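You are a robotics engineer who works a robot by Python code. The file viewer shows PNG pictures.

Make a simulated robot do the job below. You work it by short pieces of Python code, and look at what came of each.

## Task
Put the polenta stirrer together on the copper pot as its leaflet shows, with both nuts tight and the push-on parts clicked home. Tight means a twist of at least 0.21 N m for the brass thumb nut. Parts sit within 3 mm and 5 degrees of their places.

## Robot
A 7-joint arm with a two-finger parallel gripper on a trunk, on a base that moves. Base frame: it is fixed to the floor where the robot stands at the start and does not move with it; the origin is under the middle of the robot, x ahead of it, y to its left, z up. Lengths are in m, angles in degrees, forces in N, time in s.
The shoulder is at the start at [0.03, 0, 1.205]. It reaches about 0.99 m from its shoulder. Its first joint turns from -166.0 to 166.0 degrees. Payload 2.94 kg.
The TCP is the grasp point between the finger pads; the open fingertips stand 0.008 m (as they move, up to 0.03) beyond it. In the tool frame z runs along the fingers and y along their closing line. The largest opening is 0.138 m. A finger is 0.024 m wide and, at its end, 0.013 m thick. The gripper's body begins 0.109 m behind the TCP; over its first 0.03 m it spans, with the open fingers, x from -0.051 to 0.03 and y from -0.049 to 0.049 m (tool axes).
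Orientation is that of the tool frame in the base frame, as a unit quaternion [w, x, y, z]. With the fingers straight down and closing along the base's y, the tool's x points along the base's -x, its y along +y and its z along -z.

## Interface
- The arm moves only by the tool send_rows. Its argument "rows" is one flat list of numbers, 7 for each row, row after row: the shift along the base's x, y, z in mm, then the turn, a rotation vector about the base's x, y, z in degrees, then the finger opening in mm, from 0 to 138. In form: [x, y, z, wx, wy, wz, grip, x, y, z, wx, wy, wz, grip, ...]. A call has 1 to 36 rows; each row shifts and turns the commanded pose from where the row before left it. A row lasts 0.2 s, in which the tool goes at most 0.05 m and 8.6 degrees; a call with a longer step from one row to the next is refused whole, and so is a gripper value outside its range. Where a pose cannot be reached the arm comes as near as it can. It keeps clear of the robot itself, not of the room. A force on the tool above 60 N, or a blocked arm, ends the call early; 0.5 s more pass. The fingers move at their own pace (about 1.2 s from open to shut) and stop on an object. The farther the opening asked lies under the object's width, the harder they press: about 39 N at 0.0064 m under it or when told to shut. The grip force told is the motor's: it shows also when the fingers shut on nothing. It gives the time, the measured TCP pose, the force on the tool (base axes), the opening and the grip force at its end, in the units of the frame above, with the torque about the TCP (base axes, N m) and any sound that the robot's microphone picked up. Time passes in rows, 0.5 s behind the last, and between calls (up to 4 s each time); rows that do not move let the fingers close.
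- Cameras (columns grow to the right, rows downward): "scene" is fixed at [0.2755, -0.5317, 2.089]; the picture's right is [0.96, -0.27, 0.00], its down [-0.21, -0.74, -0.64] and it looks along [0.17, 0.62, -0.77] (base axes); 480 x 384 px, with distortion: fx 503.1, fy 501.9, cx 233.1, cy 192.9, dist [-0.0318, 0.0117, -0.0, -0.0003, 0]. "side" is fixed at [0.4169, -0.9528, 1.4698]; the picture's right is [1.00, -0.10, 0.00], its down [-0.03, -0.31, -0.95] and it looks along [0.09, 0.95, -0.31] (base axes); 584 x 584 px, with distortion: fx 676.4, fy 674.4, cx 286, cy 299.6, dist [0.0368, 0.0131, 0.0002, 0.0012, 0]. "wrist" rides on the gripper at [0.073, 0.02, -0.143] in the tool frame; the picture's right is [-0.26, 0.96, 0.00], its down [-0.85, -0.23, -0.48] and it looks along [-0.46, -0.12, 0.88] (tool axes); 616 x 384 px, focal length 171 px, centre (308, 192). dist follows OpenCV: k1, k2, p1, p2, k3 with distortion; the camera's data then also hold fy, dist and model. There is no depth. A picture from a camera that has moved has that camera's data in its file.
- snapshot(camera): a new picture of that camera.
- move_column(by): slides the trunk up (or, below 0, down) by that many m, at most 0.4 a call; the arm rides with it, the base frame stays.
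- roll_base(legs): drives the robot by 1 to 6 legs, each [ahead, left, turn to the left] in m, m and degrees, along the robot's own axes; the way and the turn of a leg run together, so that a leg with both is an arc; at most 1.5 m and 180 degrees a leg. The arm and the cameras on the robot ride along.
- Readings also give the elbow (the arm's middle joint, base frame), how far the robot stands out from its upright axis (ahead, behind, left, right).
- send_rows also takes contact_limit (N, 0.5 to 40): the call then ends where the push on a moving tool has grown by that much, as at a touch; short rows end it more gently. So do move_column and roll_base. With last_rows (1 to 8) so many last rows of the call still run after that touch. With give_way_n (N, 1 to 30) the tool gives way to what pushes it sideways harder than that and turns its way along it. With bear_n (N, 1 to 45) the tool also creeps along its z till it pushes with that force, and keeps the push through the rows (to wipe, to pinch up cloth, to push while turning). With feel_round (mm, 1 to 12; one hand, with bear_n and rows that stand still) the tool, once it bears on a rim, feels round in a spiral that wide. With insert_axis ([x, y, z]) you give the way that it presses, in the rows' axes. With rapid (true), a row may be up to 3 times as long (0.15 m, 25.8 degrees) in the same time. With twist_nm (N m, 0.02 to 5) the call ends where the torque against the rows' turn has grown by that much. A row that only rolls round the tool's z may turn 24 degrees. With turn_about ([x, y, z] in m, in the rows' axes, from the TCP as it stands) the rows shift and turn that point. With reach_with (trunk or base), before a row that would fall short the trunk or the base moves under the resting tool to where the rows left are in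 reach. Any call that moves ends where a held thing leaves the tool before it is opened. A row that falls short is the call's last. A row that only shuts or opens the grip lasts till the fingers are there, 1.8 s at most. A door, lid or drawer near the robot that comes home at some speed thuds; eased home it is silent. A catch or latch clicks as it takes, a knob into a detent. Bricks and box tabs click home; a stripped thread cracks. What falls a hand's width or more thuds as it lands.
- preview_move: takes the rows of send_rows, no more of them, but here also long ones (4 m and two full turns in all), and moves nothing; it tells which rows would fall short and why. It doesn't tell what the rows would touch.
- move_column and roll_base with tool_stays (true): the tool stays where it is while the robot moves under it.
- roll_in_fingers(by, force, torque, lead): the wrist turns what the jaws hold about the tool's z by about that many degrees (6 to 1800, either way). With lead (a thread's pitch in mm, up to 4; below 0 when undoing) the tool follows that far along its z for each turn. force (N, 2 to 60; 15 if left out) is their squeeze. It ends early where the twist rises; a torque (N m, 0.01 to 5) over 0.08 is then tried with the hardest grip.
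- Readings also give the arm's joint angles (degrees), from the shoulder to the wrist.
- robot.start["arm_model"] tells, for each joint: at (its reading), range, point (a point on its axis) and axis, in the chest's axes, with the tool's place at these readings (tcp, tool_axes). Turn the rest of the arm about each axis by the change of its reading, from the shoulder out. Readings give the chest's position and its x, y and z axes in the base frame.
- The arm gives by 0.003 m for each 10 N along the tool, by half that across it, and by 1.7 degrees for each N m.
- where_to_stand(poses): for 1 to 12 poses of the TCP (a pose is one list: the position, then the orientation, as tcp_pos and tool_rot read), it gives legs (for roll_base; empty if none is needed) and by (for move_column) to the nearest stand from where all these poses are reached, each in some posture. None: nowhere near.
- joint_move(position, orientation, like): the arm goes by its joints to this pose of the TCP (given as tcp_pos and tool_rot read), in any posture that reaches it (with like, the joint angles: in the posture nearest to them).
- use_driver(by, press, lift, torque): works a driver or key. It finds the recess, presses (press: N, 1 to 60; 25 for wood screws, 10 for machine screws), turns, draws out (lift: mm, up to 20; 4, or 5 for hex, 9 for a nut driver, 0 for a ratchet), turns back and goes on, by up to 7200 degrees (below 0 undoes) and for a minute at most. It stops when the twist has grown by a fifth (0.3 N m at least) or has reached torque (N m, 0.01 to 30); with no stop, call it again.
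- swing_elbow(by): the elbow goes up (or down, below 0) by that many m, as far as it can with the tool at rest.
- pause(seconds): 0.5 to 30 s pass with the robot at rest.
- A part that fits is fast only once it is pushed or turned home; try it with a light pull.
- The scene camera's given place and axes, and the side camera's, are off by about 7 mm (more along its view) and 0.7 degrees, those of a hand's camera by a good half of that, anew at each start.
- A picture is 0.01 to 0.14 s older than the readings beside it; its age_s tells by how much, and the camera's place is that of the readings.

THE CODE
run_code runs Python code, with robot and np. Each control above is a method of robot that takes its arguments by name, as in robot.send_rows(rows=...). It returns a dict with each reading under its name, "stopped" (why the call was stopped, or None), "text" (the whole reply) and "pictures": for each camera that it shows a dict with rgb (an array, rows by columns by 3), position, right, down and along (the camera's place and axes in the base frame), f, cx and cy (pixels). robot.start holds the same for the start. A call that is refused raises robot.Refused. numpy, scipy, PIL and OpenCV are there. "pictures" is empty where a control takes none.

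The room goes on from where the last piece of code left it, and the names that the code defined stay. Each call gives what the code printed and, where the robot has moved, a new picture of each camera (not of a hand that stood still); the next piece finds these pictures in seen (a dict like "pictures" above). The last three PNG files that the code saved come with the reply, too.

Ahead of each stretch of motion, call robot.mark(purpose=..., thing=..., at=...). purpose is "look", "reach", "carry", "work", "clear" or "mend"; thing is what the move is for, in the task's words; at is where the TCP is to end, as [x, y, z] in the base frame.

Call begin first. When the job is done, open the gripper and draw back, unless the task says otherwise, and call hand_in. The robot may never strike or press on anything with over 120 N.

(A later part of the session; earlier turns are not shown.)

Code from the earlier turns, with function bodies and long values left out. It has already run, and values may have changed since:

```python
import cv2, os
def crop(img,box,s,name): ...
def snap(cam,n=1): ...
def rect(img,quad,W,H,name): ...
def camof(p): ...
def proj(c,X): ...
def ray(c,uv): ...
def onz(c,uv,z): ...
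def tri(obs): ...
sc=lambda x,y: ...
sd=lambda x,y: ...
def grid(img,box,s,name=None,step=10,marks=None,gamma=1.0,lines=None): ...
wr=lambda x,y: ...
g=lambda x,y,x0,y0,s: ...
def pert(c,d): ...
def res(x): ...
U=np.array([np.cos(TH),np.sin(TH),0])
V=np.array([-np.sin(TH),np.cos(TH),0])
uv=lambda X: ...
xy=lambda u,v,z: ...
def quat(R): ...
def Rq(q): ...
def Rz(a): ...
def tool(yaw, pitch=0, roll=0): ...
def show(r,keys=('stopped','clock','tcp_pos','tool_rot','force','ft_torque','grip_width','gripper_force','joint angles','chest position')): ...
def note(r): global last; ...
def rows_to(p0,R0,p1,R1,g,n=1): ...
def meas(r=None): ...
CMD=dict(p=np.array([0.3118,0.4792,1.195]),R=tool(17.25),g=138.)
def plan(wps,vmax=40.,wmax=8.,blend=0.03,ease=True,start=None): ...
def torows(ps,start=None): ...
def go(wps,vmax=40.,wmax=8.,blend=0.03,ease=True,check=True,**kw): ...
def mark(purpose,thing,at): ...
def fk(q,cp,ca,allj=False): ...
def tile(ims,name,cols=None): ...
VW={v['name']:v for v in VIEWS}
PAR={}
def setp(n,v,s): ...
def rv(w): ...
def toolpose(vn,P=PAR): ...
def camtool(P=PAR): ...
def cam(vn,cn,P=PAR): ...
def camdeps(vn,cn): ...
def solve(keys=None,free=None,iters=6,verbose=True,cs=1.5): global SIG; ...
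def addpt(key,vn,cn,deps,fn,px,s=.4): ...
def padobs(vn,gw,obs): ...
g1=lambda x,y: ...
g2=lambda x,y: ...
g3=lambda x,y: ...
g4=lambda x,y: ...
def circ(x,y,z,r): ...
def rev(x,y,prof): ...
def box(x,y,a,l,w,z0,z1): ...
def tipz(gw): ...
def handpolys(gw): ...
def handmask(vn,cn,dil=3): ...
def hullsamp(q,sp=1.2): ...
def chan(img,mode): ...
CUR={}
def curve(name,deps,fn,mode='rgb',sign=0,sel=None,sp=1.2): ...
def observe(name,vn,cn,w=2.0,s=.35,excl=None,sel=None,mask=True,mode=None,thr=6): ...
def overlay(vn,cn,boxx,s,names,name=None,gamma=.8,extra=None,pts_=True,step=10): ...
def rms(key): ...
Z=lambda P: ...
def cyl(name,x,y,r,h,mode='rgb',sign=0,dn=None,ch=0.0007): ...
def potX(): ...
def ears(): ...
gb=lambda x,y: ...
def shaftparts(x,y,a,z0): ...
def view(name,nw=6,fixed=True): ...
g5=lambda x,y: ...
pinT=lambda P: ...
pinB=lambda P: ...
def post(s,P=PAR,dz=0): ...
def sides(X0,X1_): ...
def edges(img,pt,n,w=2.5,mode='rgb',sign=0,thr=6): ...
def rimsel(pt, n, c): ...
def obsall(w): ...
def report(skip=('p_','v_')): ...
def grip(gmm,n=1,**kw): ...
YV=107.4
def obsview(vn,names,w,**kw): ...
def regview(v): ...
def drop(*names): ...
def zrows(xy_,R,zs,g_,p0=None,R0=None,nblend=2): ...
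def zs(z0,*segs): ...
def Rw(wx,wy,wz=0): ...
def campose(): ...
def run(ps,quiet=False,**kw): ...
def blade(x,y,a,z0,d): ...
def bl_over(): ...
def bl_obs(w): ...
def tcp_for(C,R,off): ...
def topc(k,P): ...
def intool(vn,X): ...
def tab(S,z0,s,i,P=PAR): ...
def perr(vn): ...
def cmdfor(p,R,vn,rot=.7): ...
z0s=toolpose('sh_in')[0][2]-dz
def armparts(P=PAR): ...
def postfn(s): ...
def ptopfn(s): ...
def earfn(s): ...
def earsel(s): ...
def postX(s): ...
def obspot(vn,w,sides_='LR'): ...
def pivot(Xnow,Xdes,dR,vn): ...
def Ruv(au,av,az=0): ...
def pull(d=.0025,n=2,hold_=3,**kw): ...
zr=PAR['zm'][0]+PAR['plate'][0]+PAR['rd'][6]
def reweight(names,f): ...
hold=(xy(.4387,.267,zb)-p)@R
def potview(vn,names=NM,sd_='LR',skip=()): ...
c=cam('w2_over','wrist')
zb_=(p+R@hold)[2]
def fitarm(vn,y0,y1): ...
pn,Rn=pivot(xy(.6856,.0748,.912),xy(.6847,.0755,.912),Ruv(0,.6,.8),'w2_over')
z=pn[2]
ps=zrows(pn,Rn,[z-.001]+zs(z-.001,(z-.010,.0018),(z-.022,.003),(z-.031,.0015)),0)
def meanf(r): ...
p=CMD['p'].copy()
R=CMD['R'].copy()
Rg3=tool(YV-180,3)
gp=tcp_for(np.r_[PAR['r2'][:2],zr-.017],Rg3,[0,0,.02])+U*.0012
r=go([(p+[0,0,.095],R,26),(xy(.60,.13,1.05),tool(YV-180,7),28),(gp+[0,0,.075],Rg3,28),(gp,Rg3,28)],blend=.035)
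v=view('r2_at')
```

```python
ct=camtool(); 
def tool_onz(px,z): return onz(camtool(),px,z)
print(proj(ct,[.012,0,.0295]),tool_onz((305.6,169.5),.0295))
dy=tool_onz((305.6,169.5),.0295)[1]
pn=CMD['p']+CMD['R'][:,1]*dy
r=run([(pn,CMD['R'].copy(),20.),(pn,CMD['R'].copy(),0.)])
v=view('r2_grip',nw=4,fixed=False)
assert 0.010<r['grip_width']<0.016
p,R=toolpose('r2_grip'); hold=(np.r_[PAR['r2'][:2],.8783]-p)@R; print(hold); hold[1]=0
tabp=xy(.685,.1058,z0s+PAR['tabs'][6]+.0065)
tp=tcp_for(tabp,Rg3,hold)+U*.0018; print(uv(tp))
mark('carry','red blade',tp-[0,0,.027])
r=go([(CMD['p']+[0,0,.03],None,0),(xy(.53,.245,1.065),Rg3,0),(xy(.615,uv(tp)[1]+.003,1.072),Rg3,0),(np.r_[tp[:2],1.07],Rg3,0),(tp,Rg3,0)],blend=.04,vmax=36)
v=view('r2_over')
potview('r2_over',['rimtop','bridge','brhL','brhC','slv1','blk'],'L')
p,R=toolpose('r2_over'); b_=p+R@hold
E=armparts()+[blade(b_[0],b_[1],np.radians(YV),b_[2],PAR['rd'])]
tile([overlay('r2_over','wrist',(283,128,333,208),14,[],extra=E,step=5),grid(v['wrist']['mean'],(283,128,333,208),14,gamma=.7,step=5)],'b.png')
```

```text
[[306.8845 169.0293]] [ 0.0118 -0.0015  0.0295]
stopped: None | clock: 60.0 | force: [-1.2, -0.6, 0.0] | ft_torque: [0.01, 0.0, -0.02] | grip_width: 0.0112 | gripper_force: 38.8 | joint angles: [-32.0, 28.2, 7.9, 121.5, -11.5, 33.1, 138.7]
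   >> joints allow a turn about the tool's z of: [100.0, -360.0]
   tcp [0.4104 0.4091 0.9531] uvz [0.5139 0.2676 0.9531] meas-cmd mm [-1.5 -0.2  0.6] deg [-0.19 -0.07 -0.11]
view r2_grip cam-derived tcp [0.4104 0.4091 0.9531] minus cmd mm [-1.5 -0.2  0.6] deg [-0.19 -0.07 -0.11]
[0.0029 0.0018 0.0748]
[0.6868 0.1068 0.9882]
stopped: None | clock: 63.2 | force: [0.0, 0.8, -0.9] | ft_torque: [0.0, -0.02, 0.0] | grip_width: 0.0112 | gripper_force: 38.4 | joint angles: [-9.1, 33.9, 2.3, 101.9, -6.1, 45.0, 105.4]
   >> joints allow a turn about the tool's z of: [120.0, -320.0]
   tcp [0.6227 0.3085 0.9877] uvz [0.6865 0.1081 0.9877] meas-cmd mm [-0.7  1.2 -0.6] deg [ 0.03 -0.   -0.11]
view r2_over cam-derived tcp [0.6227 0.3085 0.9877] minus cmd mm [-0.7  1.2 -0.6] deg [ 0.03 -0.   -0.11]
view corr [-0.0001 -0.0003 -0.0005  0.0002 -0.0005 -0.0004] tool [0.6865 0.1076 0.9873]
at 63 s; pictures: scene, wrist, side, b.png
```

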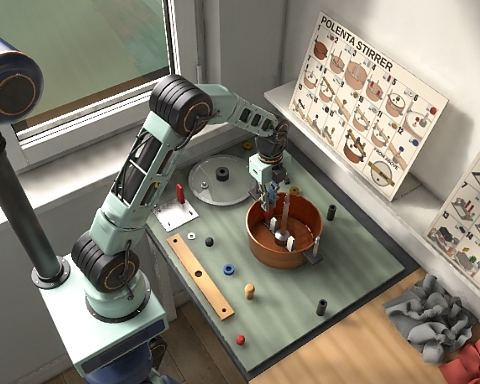

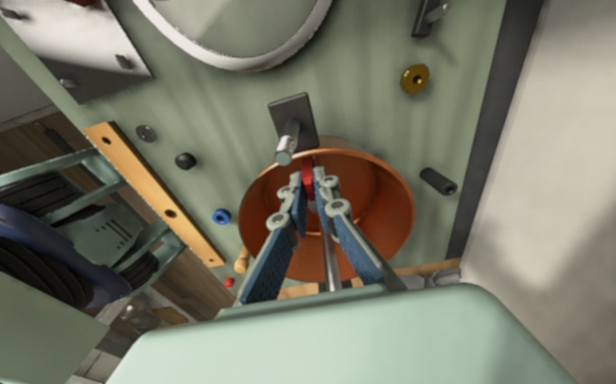

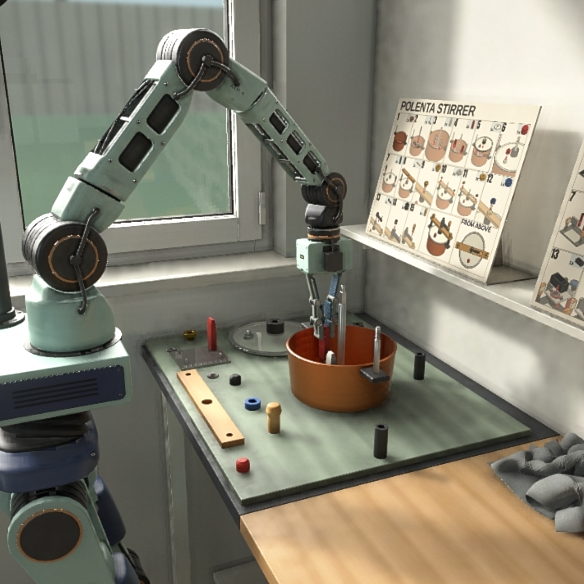

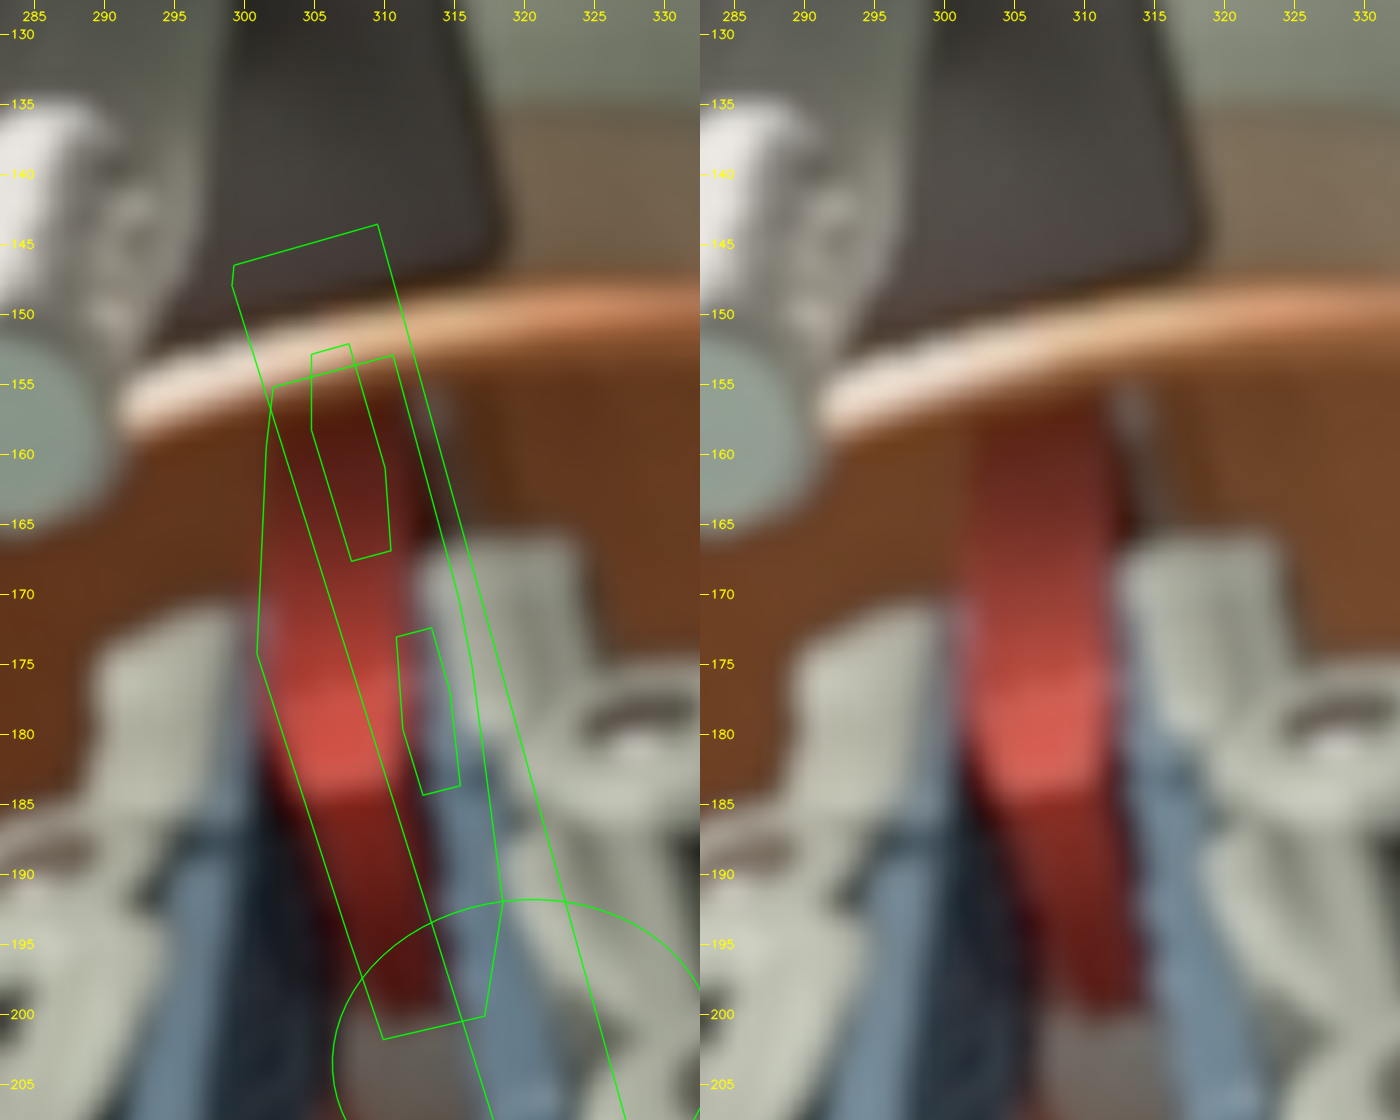

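```python
def onarm(s,i,P=PAR):
    S=P['sp']; e=np.array([np.cos(S[2]),np.sin(S[2])]); c_=S[:2]+e*s*P['tabs'][i]; return blade(c_[0],c_[1],S[2],S[3]+P['tabs'][5]+.001,P['wd' if i==0 else 'rd'])
setp('sp',[*PAR['pot'],np.radians(107.9),z0s],[.001,.001,.1,.001])
p,R=toolpose('r2_over'); b_=p+R@hold
E=[onarm(1,0),onarm(-1,0),rev(*PAR['sp'][:2],[(.0068,z0s+.04),(.0068,z0s+.176)])]
H=[blade(b_[0],b_[1],np.radians(YV),b_[2],PAR['rd'])]
tile([overlay('r2_at','side',(312,335,357,370),16,[],extra=E,step=5),grid(VW['r2_at']['side']['mean'],(312,335,357,370),16,step=5,gamma=.8),
      overlay('r2_over','side',(312,335,357,370),16,[],extra=E+H,step=5),grid(VW['r2_over']['side']['mean'],(312,335,357,370),16,step=5,gamma=.8)],'a.png',2)
tile([overlay('r2_at','scene',(255,205,305,255),14,[],extra=E+armparts(),step=5),grid(VW['r2_at']['scene']['mean'],(255,205,305,255),14,step=5,gamma=.8),
      overlay('r2_over','scene',(255,195,305,245),14,[],extra=E+H+armparts(),step=5),grid(VW['r2_over']['scene']['mean'],(255,195,305,245),14,step=5,gamma=.8)],'b.png',2)
```

```text
at 63 s; pictures: a.png, b.png
```

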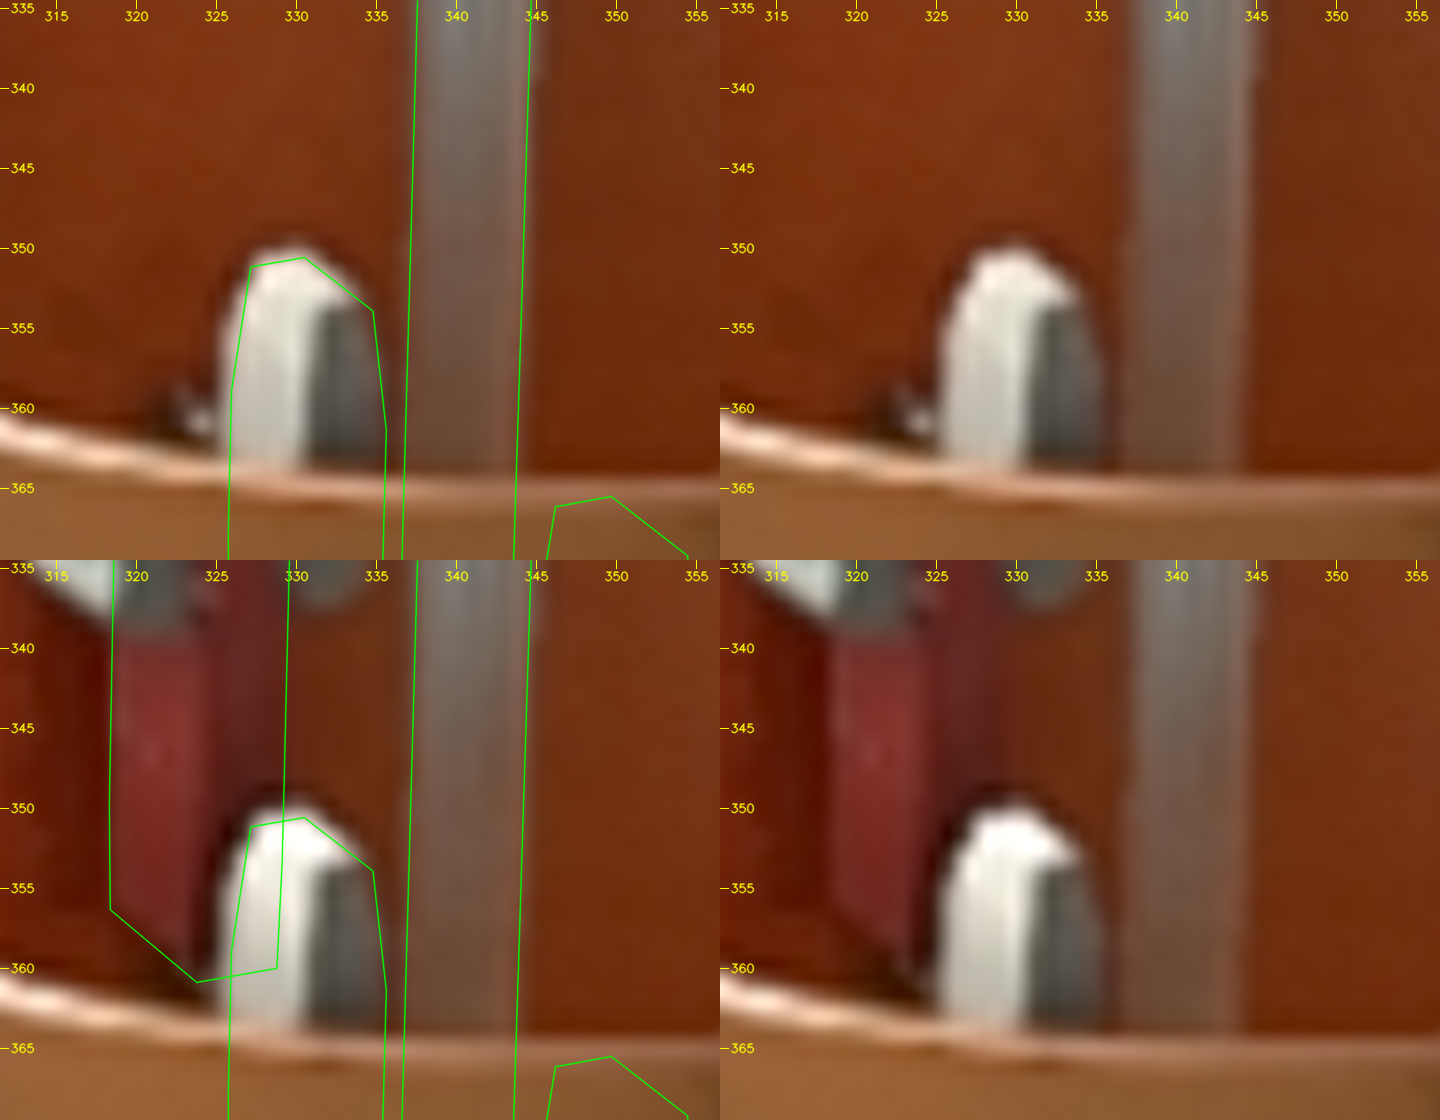

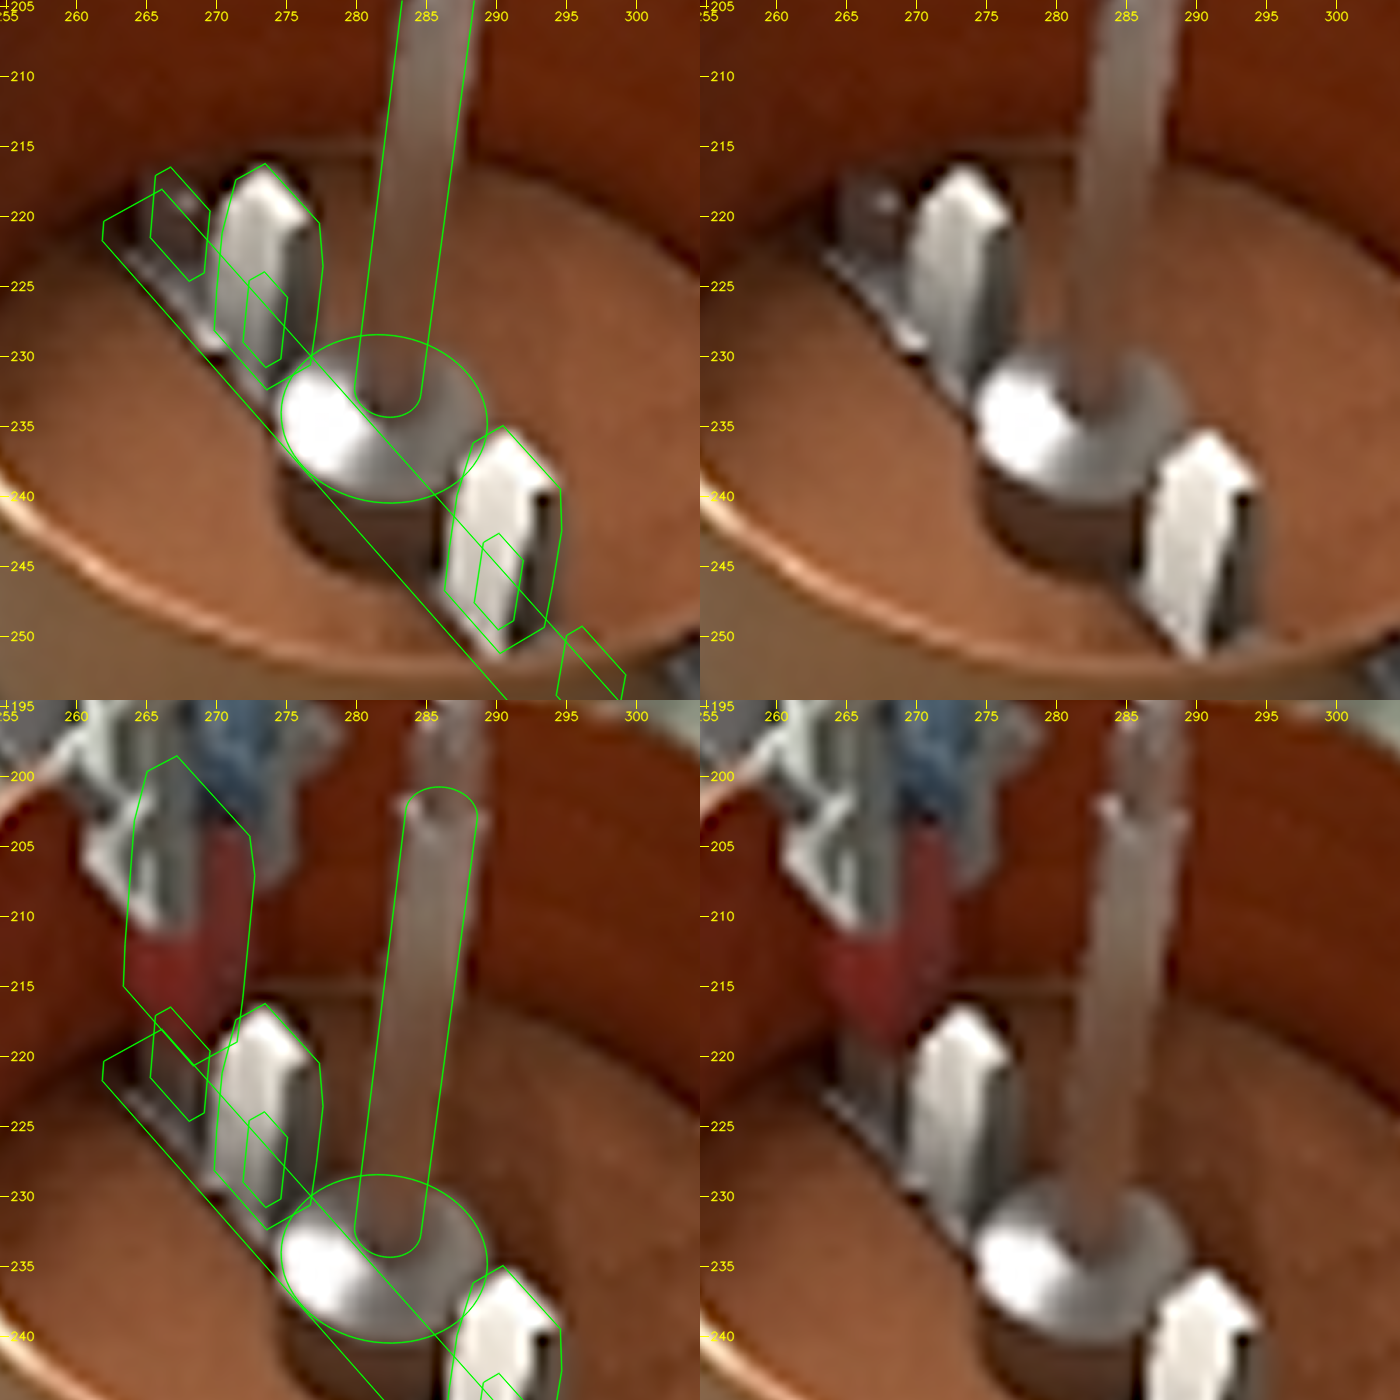

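```python
pn,Rn=pivot(xy(.6868,.1066,.9125),xy(.6862,.1064,.9125),Ruv(0,.5,.6),'r2_over'); print(uv(pn),uv(CMD['p']))
z=pn[2]
mark('work','red blade',pn-[0,0,.027])
ps=zrows(pn,Rn,[z-.001]+zs(z-.001,(z-.010,.0018),(z-.022,.003),(z-.032,.0015)),0)
r=run(ps,contact_limit=8)
```

```text
[0.6868 0.1066 0.9882] [0.6868 0.1068 0.9882]
stopped: None | clock: 66.8 | force: [-1.7, 1.6, 6.3] | ft_torque: [0.06, 0.12, -0.05] | grip_width: 0.0112 | gripper_force: 38.4 | joint angles: [-9.3, 37.2, 2.1, 101.7, -6.1, 42.3, 104.9]
   >> joints allow a turn about the tool's z of: [120.0, -320.0] / heard: snap
   tcp [0.6217 0.3083 0.9611] uvz [0.6855 0.1083 0.9611] meas-cmd mm [-1.8  1.2  4.9] deg [ 0.07 -0.03 -0.35]
at 67 s; pictures: scene, wrist, side
```

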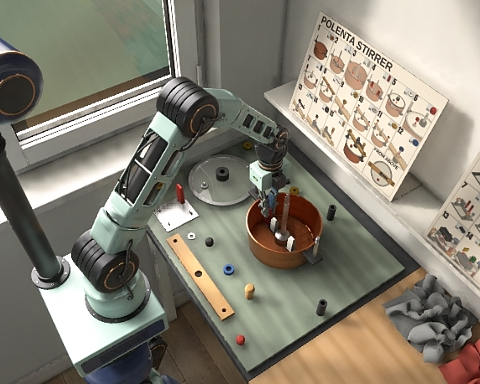

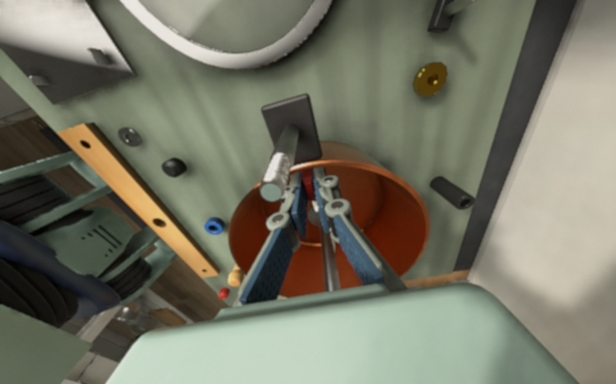

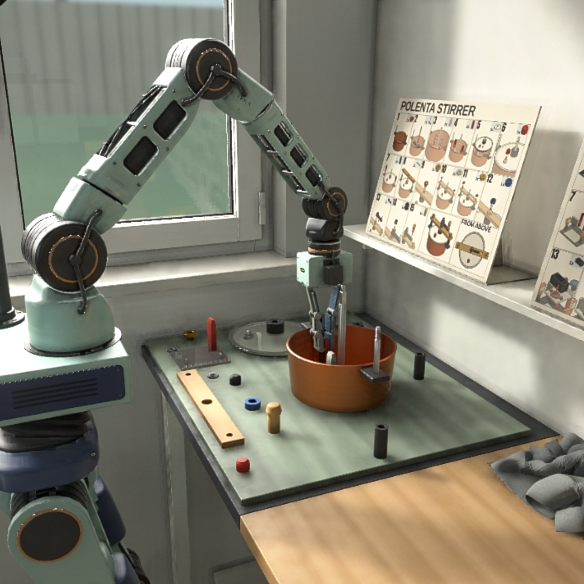

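```python
r=pull(.0049+.0028,n=3); print(meanf(r)); assert meanf(r)[2]<-1.2
p=CMD['p'].copy(); R=CMD['R'].copy()
Rg4=tool(YV,3); gp=tcp_for(np.r_[PAR['r1'][:2],zr-.017],Rg4,[0,0,.02])-U*.001; print(zr,uv(gp))
mark('clear','red blade',p+[0,0,.1])
r=run([(p-[0,0,.001],R,24.)])
mark('reach','second red blade',gp)
r=go([(p+[0,0,.08],R,24),(xy(.61,.13,1.065),tool(-48,3),28),(xy(.55,.22,1.06),tool(17.4,3),28),(gp+[0,0,.075],Rg4,28),(gp,Rg4,28)],wmax=8.3,blend=.035)
v=view('r1_at')
potview('r1_at',['rimtop','bridge','brhL','brhC','blk','blue'],'L')
tile([overlay('r1_at','wrist',(275,130,345,220),10,['r1'],step=5),grid(v['wrist']['mean'],(275,130,345,220),10,gamma=.8,step=5)],'a.png')
```

```text
stopped: None | clock: 68.1 | force: [-0.7, 2.5, -4.2] | ft_torque: [0.31, 0.09, -0.02] | grip_width: 0.0112 | gripper_force: 39.6 | joint angles: [-8.7, 36.8, 2.4, 101.9, -5.6, 42.4, 104.2]
   >> mean force: [-1.12, 2.78, -4.06] / joints allow a turn about the tool's z of: [120.0, -320.0]
   tcp [0.6228 0.3077 0.9637] uvz [0.6863 0.1074 0.9637] meas-cmd mm [-0.7  0.6 -0.3] deg [ 0.58  0.26 -0.24]
[-1.12  2.78 -4.06]
0.9494961953620527 [0.5146 0.3253 0.9525]
stopped: None | clock: 68.9 | force: [0.2, -0.1, -0.6] | ft_torque: [0.03, -0.04, -0.04] | grip_width: 0.0242 | gripper_force: 0.2 | joint angles: [-9.4, 36.7, 1.9, 101.9, -6.2, 42.6, 104.9]
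   >> joints allow a turn about the tool's z of: [120.0, -320.0]
   tcp [0.623  0.3063 0.964 ] uvz [0.686 0.106 0.964] meas-cmd mm [-0.6 -0.9  1.1] deg [-0.22 -0.14 -0.1 ]
stopped: None | clock: 74.9 | force: [-0.8, 1.1, 0.5] | ft_torque: [0.03, 0.01, 0.03] | grip_width: 0.0278 | gripper_force: 0.1 | joint angles: [-12.4, 34.6, 35.4, 118.1, -31.0, 34.6, -21.6]
   >> joints allow a turn about the tool's z of: [270.0, -180.0]
   tcp [0.392  0.4641 0.9534] uvz [0.5128 0.3256 0.9534] meas-cmd mm [-1.8 -0.2  0.9] deg [-0.26  0.13 -0.19]
view r1_at cam-derived tcp [0.392  0.4641 0.9534] minus cmd mm [-1.8 -0.2  0.9] deg [-0.26  0.13 -0.19]
view corr [ 0.     -0.0005  0.0001  0.0006  0.     -0.0001] tool [0.5134 0.3254 0.9532]
at 75 s; pictures: scene, wrist, side, a.png
```

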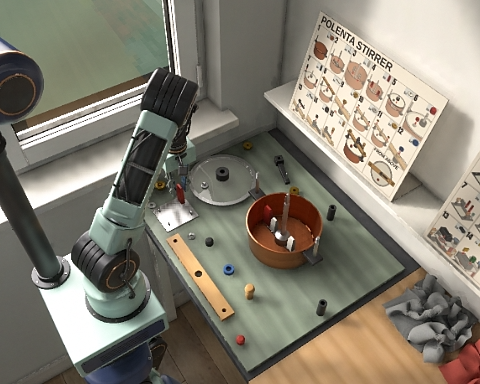

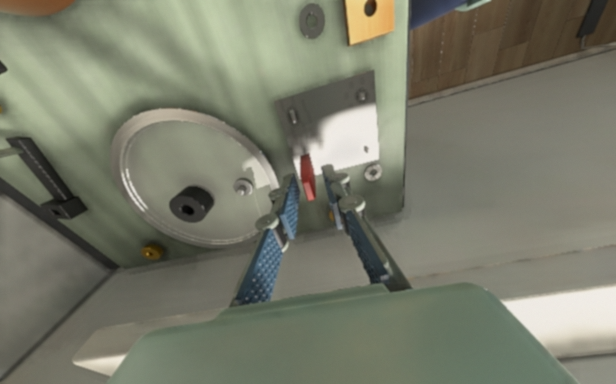

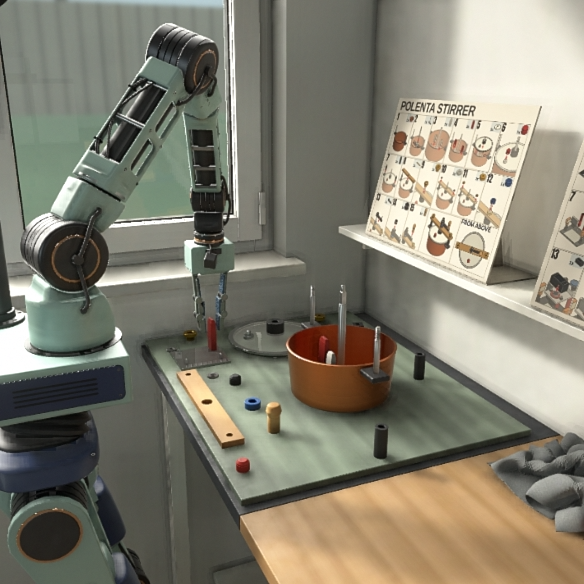

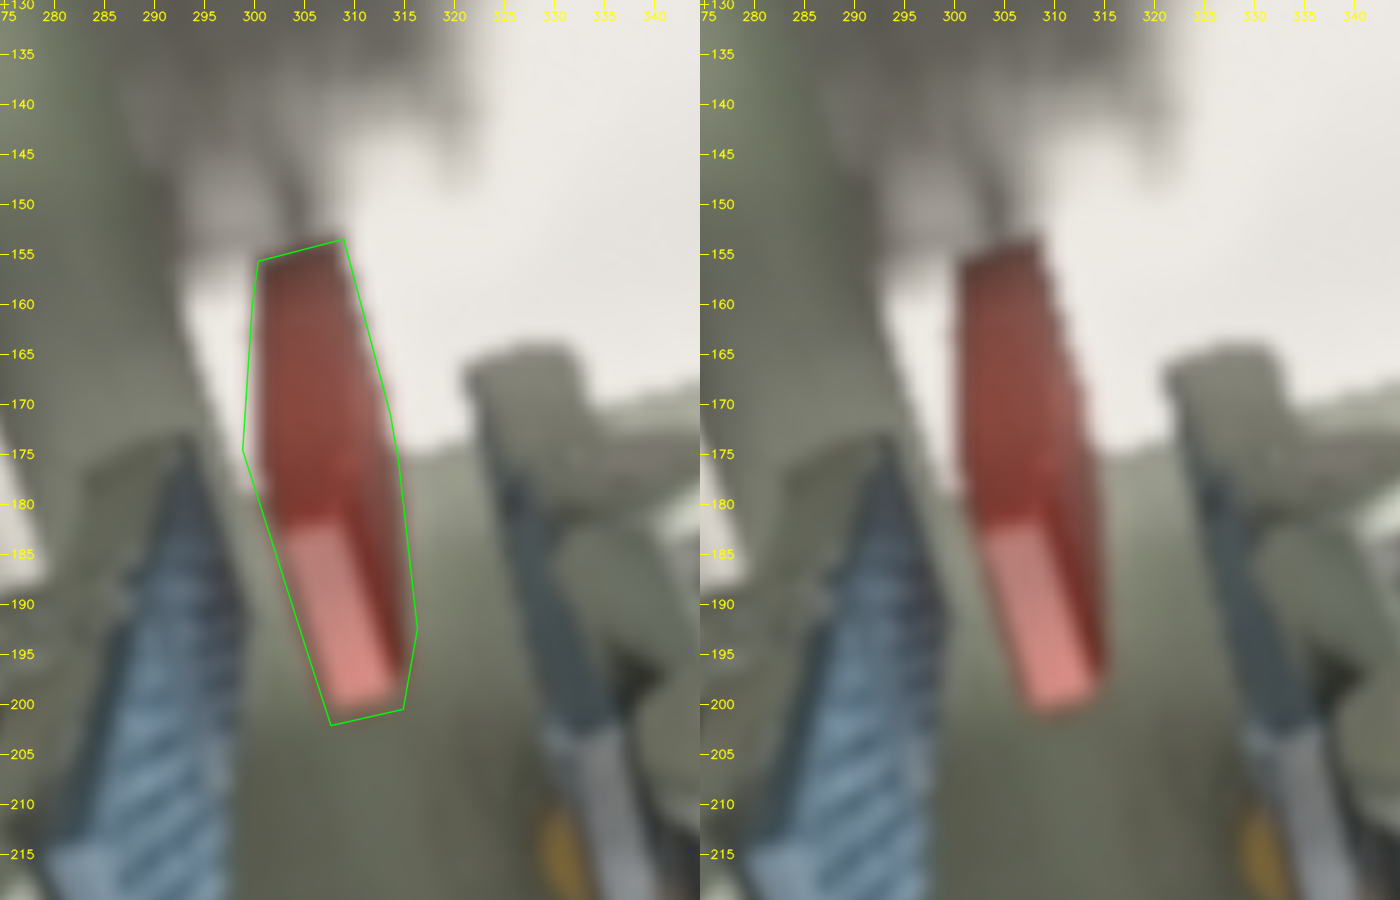

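```python
pn=CMD['p']+U*.002
r=run([(pn,CMD['R'].copy(),20.),(pn,CMD['R'].copy(),0.)])
v=view('r1_grip',nw=4,fixed=False)
assert 0.010<r['grip_width']<0.016
potview('r1_grip',['rimtop','bridge','brhL','brhC','blk','blue'],'L')
setp('sp',[*PAR['pot'],np.radians(108),z0s],[.0007,.0007,.1,.001]); drop('armp')
for nm,s,i in (('mw1',-1,0),('mw2',1,0),('mr2',1,1),('mr1',-1,1)): curve(nm,['sp'],lambda P,s=s,i=i:onarm(s,i,P),'rgb',sp=1.)
curve('mrod',['sp'],lambda P:rev(*P['sp'][:2],[(.0069,z0s+.05),(.0069,z0s+.10)]),'rgb')
def aboverim(pt,n,c):
    h=cv2.convexHull(proj(c,circ(*PAR['pot'],.972,.099)).astype(np.float32)); return np.array([cv2.pointPolygonTest(h,(float(a),float(b)),True)>1.5 for a,b in pt])
X=lambda k:CUR[k]['fn'](PAR)
S_=np.r_[PAR['pot'],0]
for w in (2,1.3):
    for cn in('side','scene'):
        observe('mw1','r1_at',cn,w,sel=aboverim); observe('mw2','r1_at',cn,w,sel=aboverim); observe('mr2','r1_at',cn,w,sel=aboverim,excl=[X('mw2')],thr=3)
        observe('mrod','r1_at',cn,w,sel=sides(S_+[0,0,.9],S_+[0,0,1.]))
    solve(free=['sp'],verbose=False)
S=PAR['sp']; e=np.array([np.cos(S[2]),np.sin(S[2])]); print(np.degrees(S[2]),SIG['sp'],uv(np.r_[S[:2],S[3]]),'right outer',uv(np.r_[S[:2]-e*.07,0]),'left outer',uv(np.r_[S[:2]+e*.07,0]))
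tile([overlay('r1_at','side',(310,330,355,370),16,['mw1','mw2','mr2','mrod'],step=5),overlay('r1_at','scene',(255,200,305,255),12,['mw1','mw2','mr2','mrod'],step=5)],'a.png')
```

```text
stopped: None | clock: 75.8 | force: [0.5, -0.8, 0.1] | ft_torque: [0.04, -0.04, 0.01] | grip_width: 0.0113 | gripper_force: 39.0 | joint angles: [-12.4, 34.8, 35.4, 117.7, -31.0, 34.8, -21.8]
   >> joints allow a turn about the tool's z of: [270.0, -180.0]
   tcp [0.3944 0.4651 0.9546] uvz [0.5154 0.3259 0.9546] meas-cmd mm [-1.3  0.2  2.1] deg [-0.19 -0.06 -0.07]
view r1_grip cam-derived tcp [0.3944 0.4651 0.9546] minus cmd mm [-1.3  0.2  2.1] deg [-0.19 -0.06 -0.07]
view corr [ 0.0003 -0.0004  0.0003  0.0004  0.0005 -0.0002] tool [0.516  0.3263 0.9544]
108.63520205992731 [0.0001 0.0004 0.0025 0.0004] [0.6875 0.0351 0.8781] right outer [ 0.689  -0.0349  0.    ] left outer [0.686  0.1051 0.    ]
at 76 s; pictures: scene, wrist, side, a.png
```

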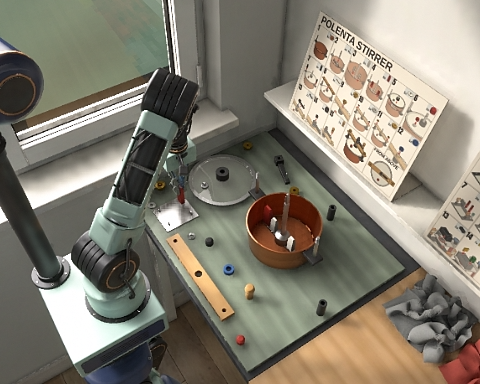

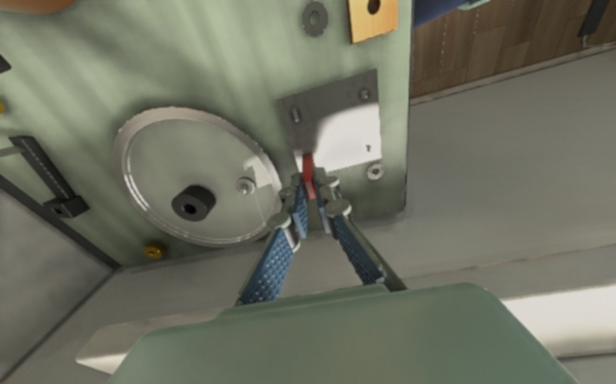

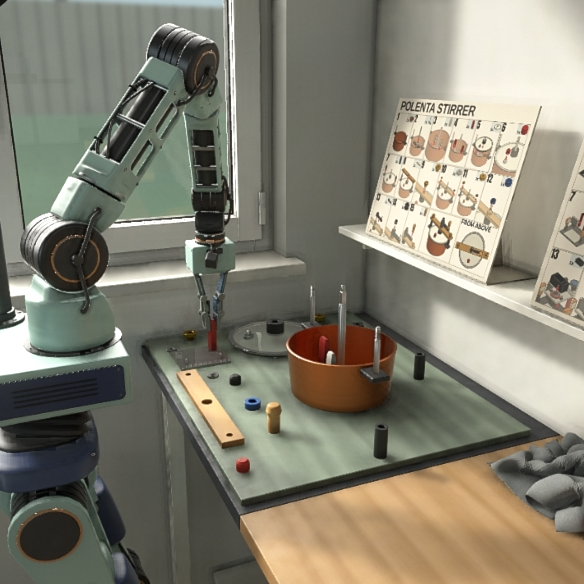

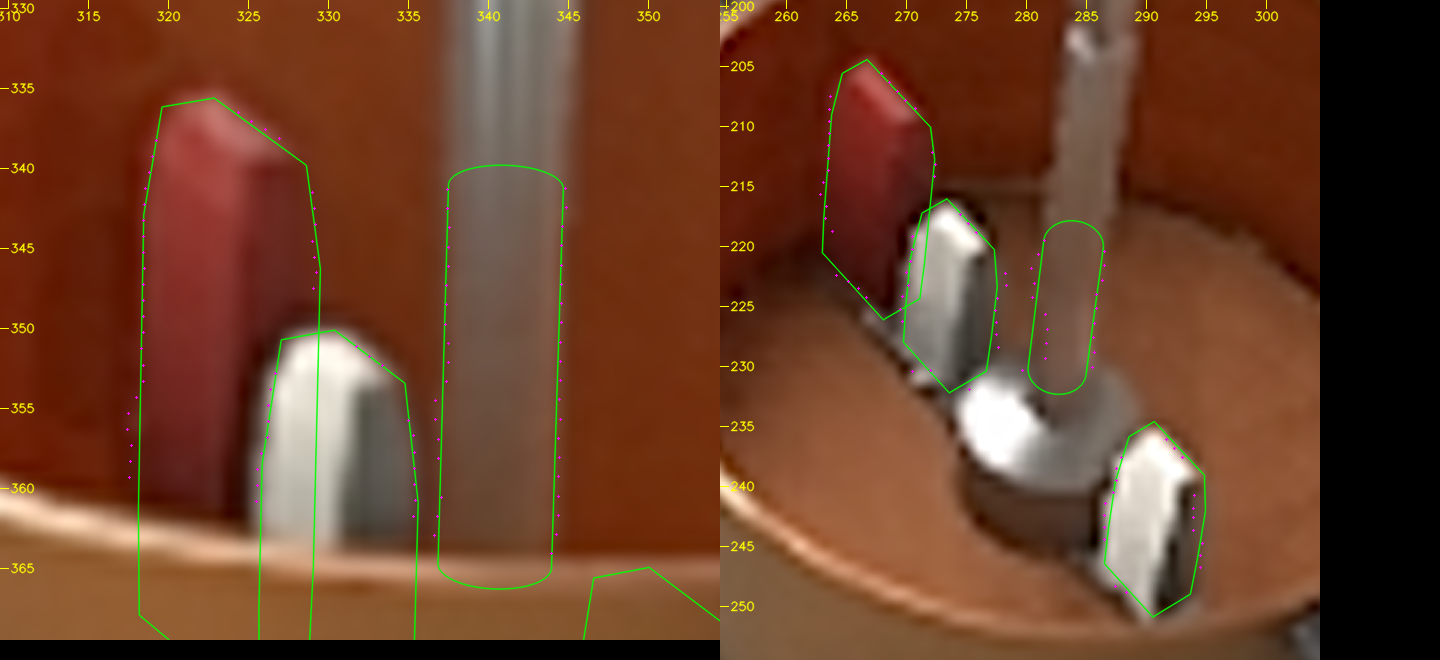

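```python
p,R=toolpose('r1_grip'); hold=(np.r_[PAR['r1'][:2],.8783]-p)@R; print(hold); hold[1]=0
tabp=xy(.689,-.0347,z0s+PAR['tabs'][6]+.0065); Rg4=tool(YV+1,3)
tp=tcp_for(tabp,Rg4,hold)-V*.0005; print(uv(tp))
mark('carry','second red blade',tp-[0,0,.027])
r=go([(CMD['p']+[0,0,.03],None,0),(xy(.52,.295,1.065),Rg4,0),(xy(.605,uv(tp)[1]+.008,1.072),Rg4,0),(np.r_[tp[:2],1.07],Rg4,0),(tp,Rg4,0)],blend=.04,vmax=38)
v=view('r1_over')
potview('r1_over',['rimtop','bridge','brhL','brhC','brhR','slv1','blue'],'R')
p,R=toolpose('r1_over'); b_=p+R@hold; print('blade foot',uv(b_))
H=[blade(b_[0],b_[1],np.radians(YV+1),b_[2],PAR['rd'])]
tile([overlay('r1_over','wrist',(283,128,333,208),14,[],extra=armparts()+H,step=5),grid(v['wrist']['mean'],(283,128,333,208),14,gamma=.7,step=5)],'b.png')
tile([overlay('r1_over','side',(335,325,380,370),16,[],extra=H,step=5),grid(v['side']['mean'],(335,325,380,370),16,gamma=.7,step=5)],'a.png')
```

```text
[0.0037 0.0004 0.076 ]
[ 0.689  -0.0355  0.9896]
stopped: None | clock: 79.9 | force: [0.4, 0.5, -0.5] | ft_torque: [-0.03, 0.01, 0.0] | grip_width: 0.0113 | gripper_force: 38.3 | joint angles: [34.3, 38.3, 33.9, 101.8, -23.6, 48.0, -81.0]
   >> joints allow a turn about the tool's z of: [320.0, -120.0]
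   tcp [0.667  0.1738 0.9888] uvz [ 0.6884 -0.0336  0.9888] meas-cmd mm [-1.1  1.7 -0.7] deg [-0.15  0.04 -0.12]
view r1_over cam-derived tcp [0.667  0.1738 0.9888] minus cmd mm [-1.1  1.7 -0.7] deg [-0.15  0.04 -0.12]
view corr [ 0.0013  0.0026  0.0003  0.0005 -0.0002  0.0003] tool [ 0.6886 -0.0336  0.9892]
blade foot [ 0.6883 -0.0333  0.9131]
at 80 s; pictures: scene, wrist, side, b.png, a.png
```

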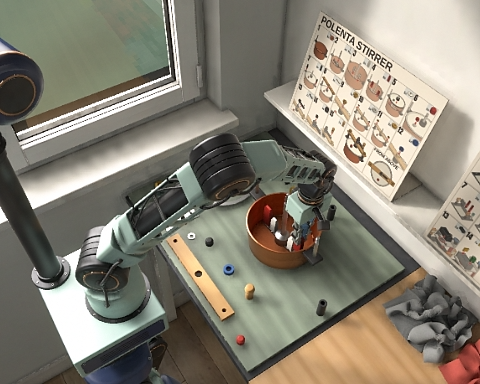

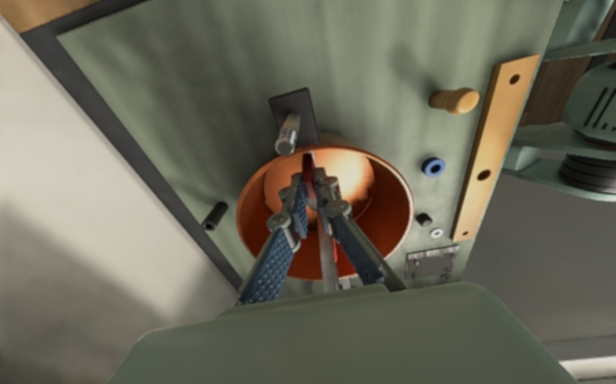

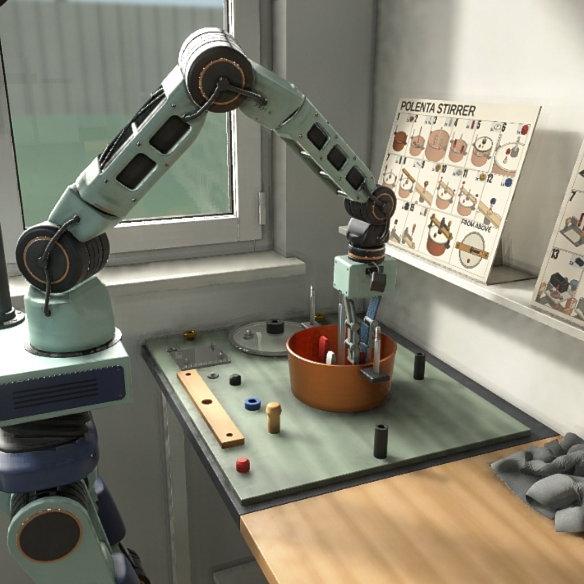

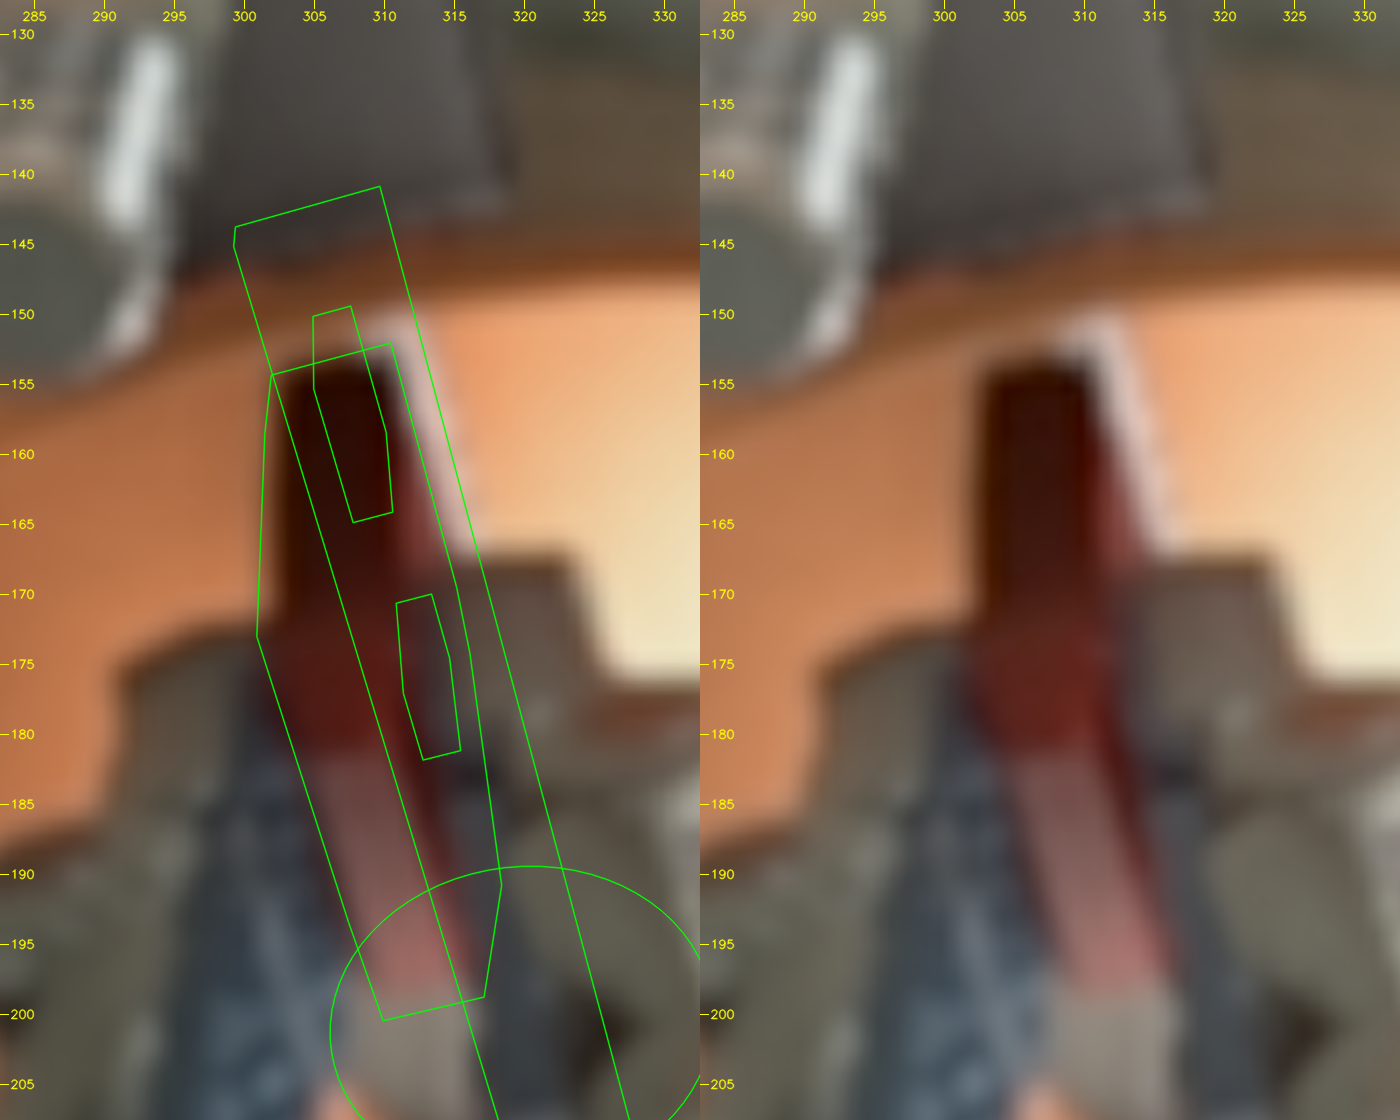

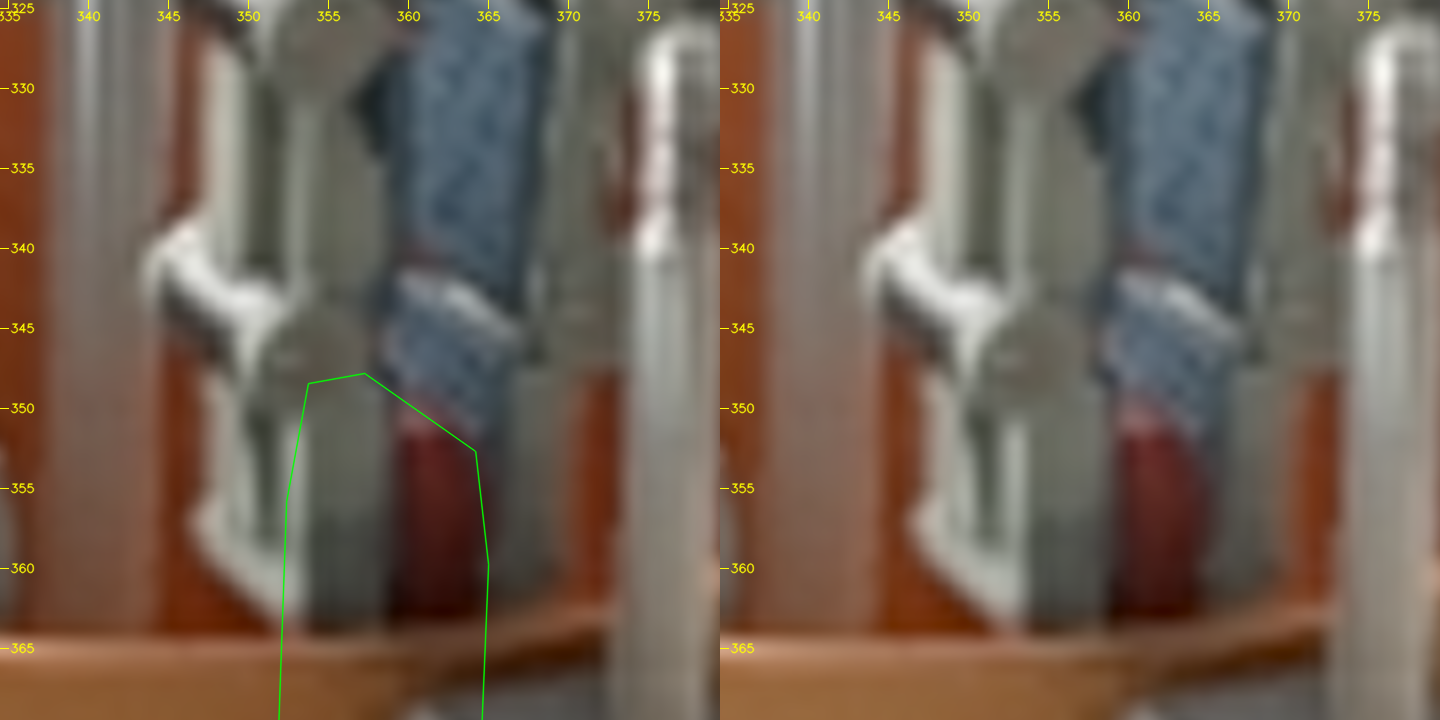

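```python
pn,Rn=pivot(b_,b_+U*.0003-V*.0011,np.eye(3),'r1_over')
z=pn[2]
mark('work','second red blade',pn-[0,0,.027])
ps=zrows(pn,Rn,[z-.001]+zs(z-.001,(z-.010,.0018),(z-.022,.003),(z-.033,.0015)),0)
r=run(ps,contact_limit=8)
```

```text
stopped: stopped in row 7: the force on the tool changed by as much as was asked; the commanded pose now lies on the row's line, as far along as the tool got | clock: 81.8 | force: [0.9, -0.1, 1.9] | ft_torque: [-0.04, 0.01, -0.01] | grip_width: 0.0113 | gripper_force: 39.0 | joint angles: [34.1, 38.9, 33.5, 101.7, -23.9, 47.5, -81.0]
   >> joints allow a turn about the tool's z of: [320.0, -120.0] / stopped in row 7: the force on the tool changed by as much as was asked; the commanded pose now lies on the row's line, as far along as the tool got
   tcp [0.668  0.1743 0.9841] uvz [ 0.6895 -0.0334  0.9841] meas-cmd mm [-0.7  3.1  0. ] deg [-0.14  0.13 -0.08]
at 82 s; pictures: scene, wrist, side
```

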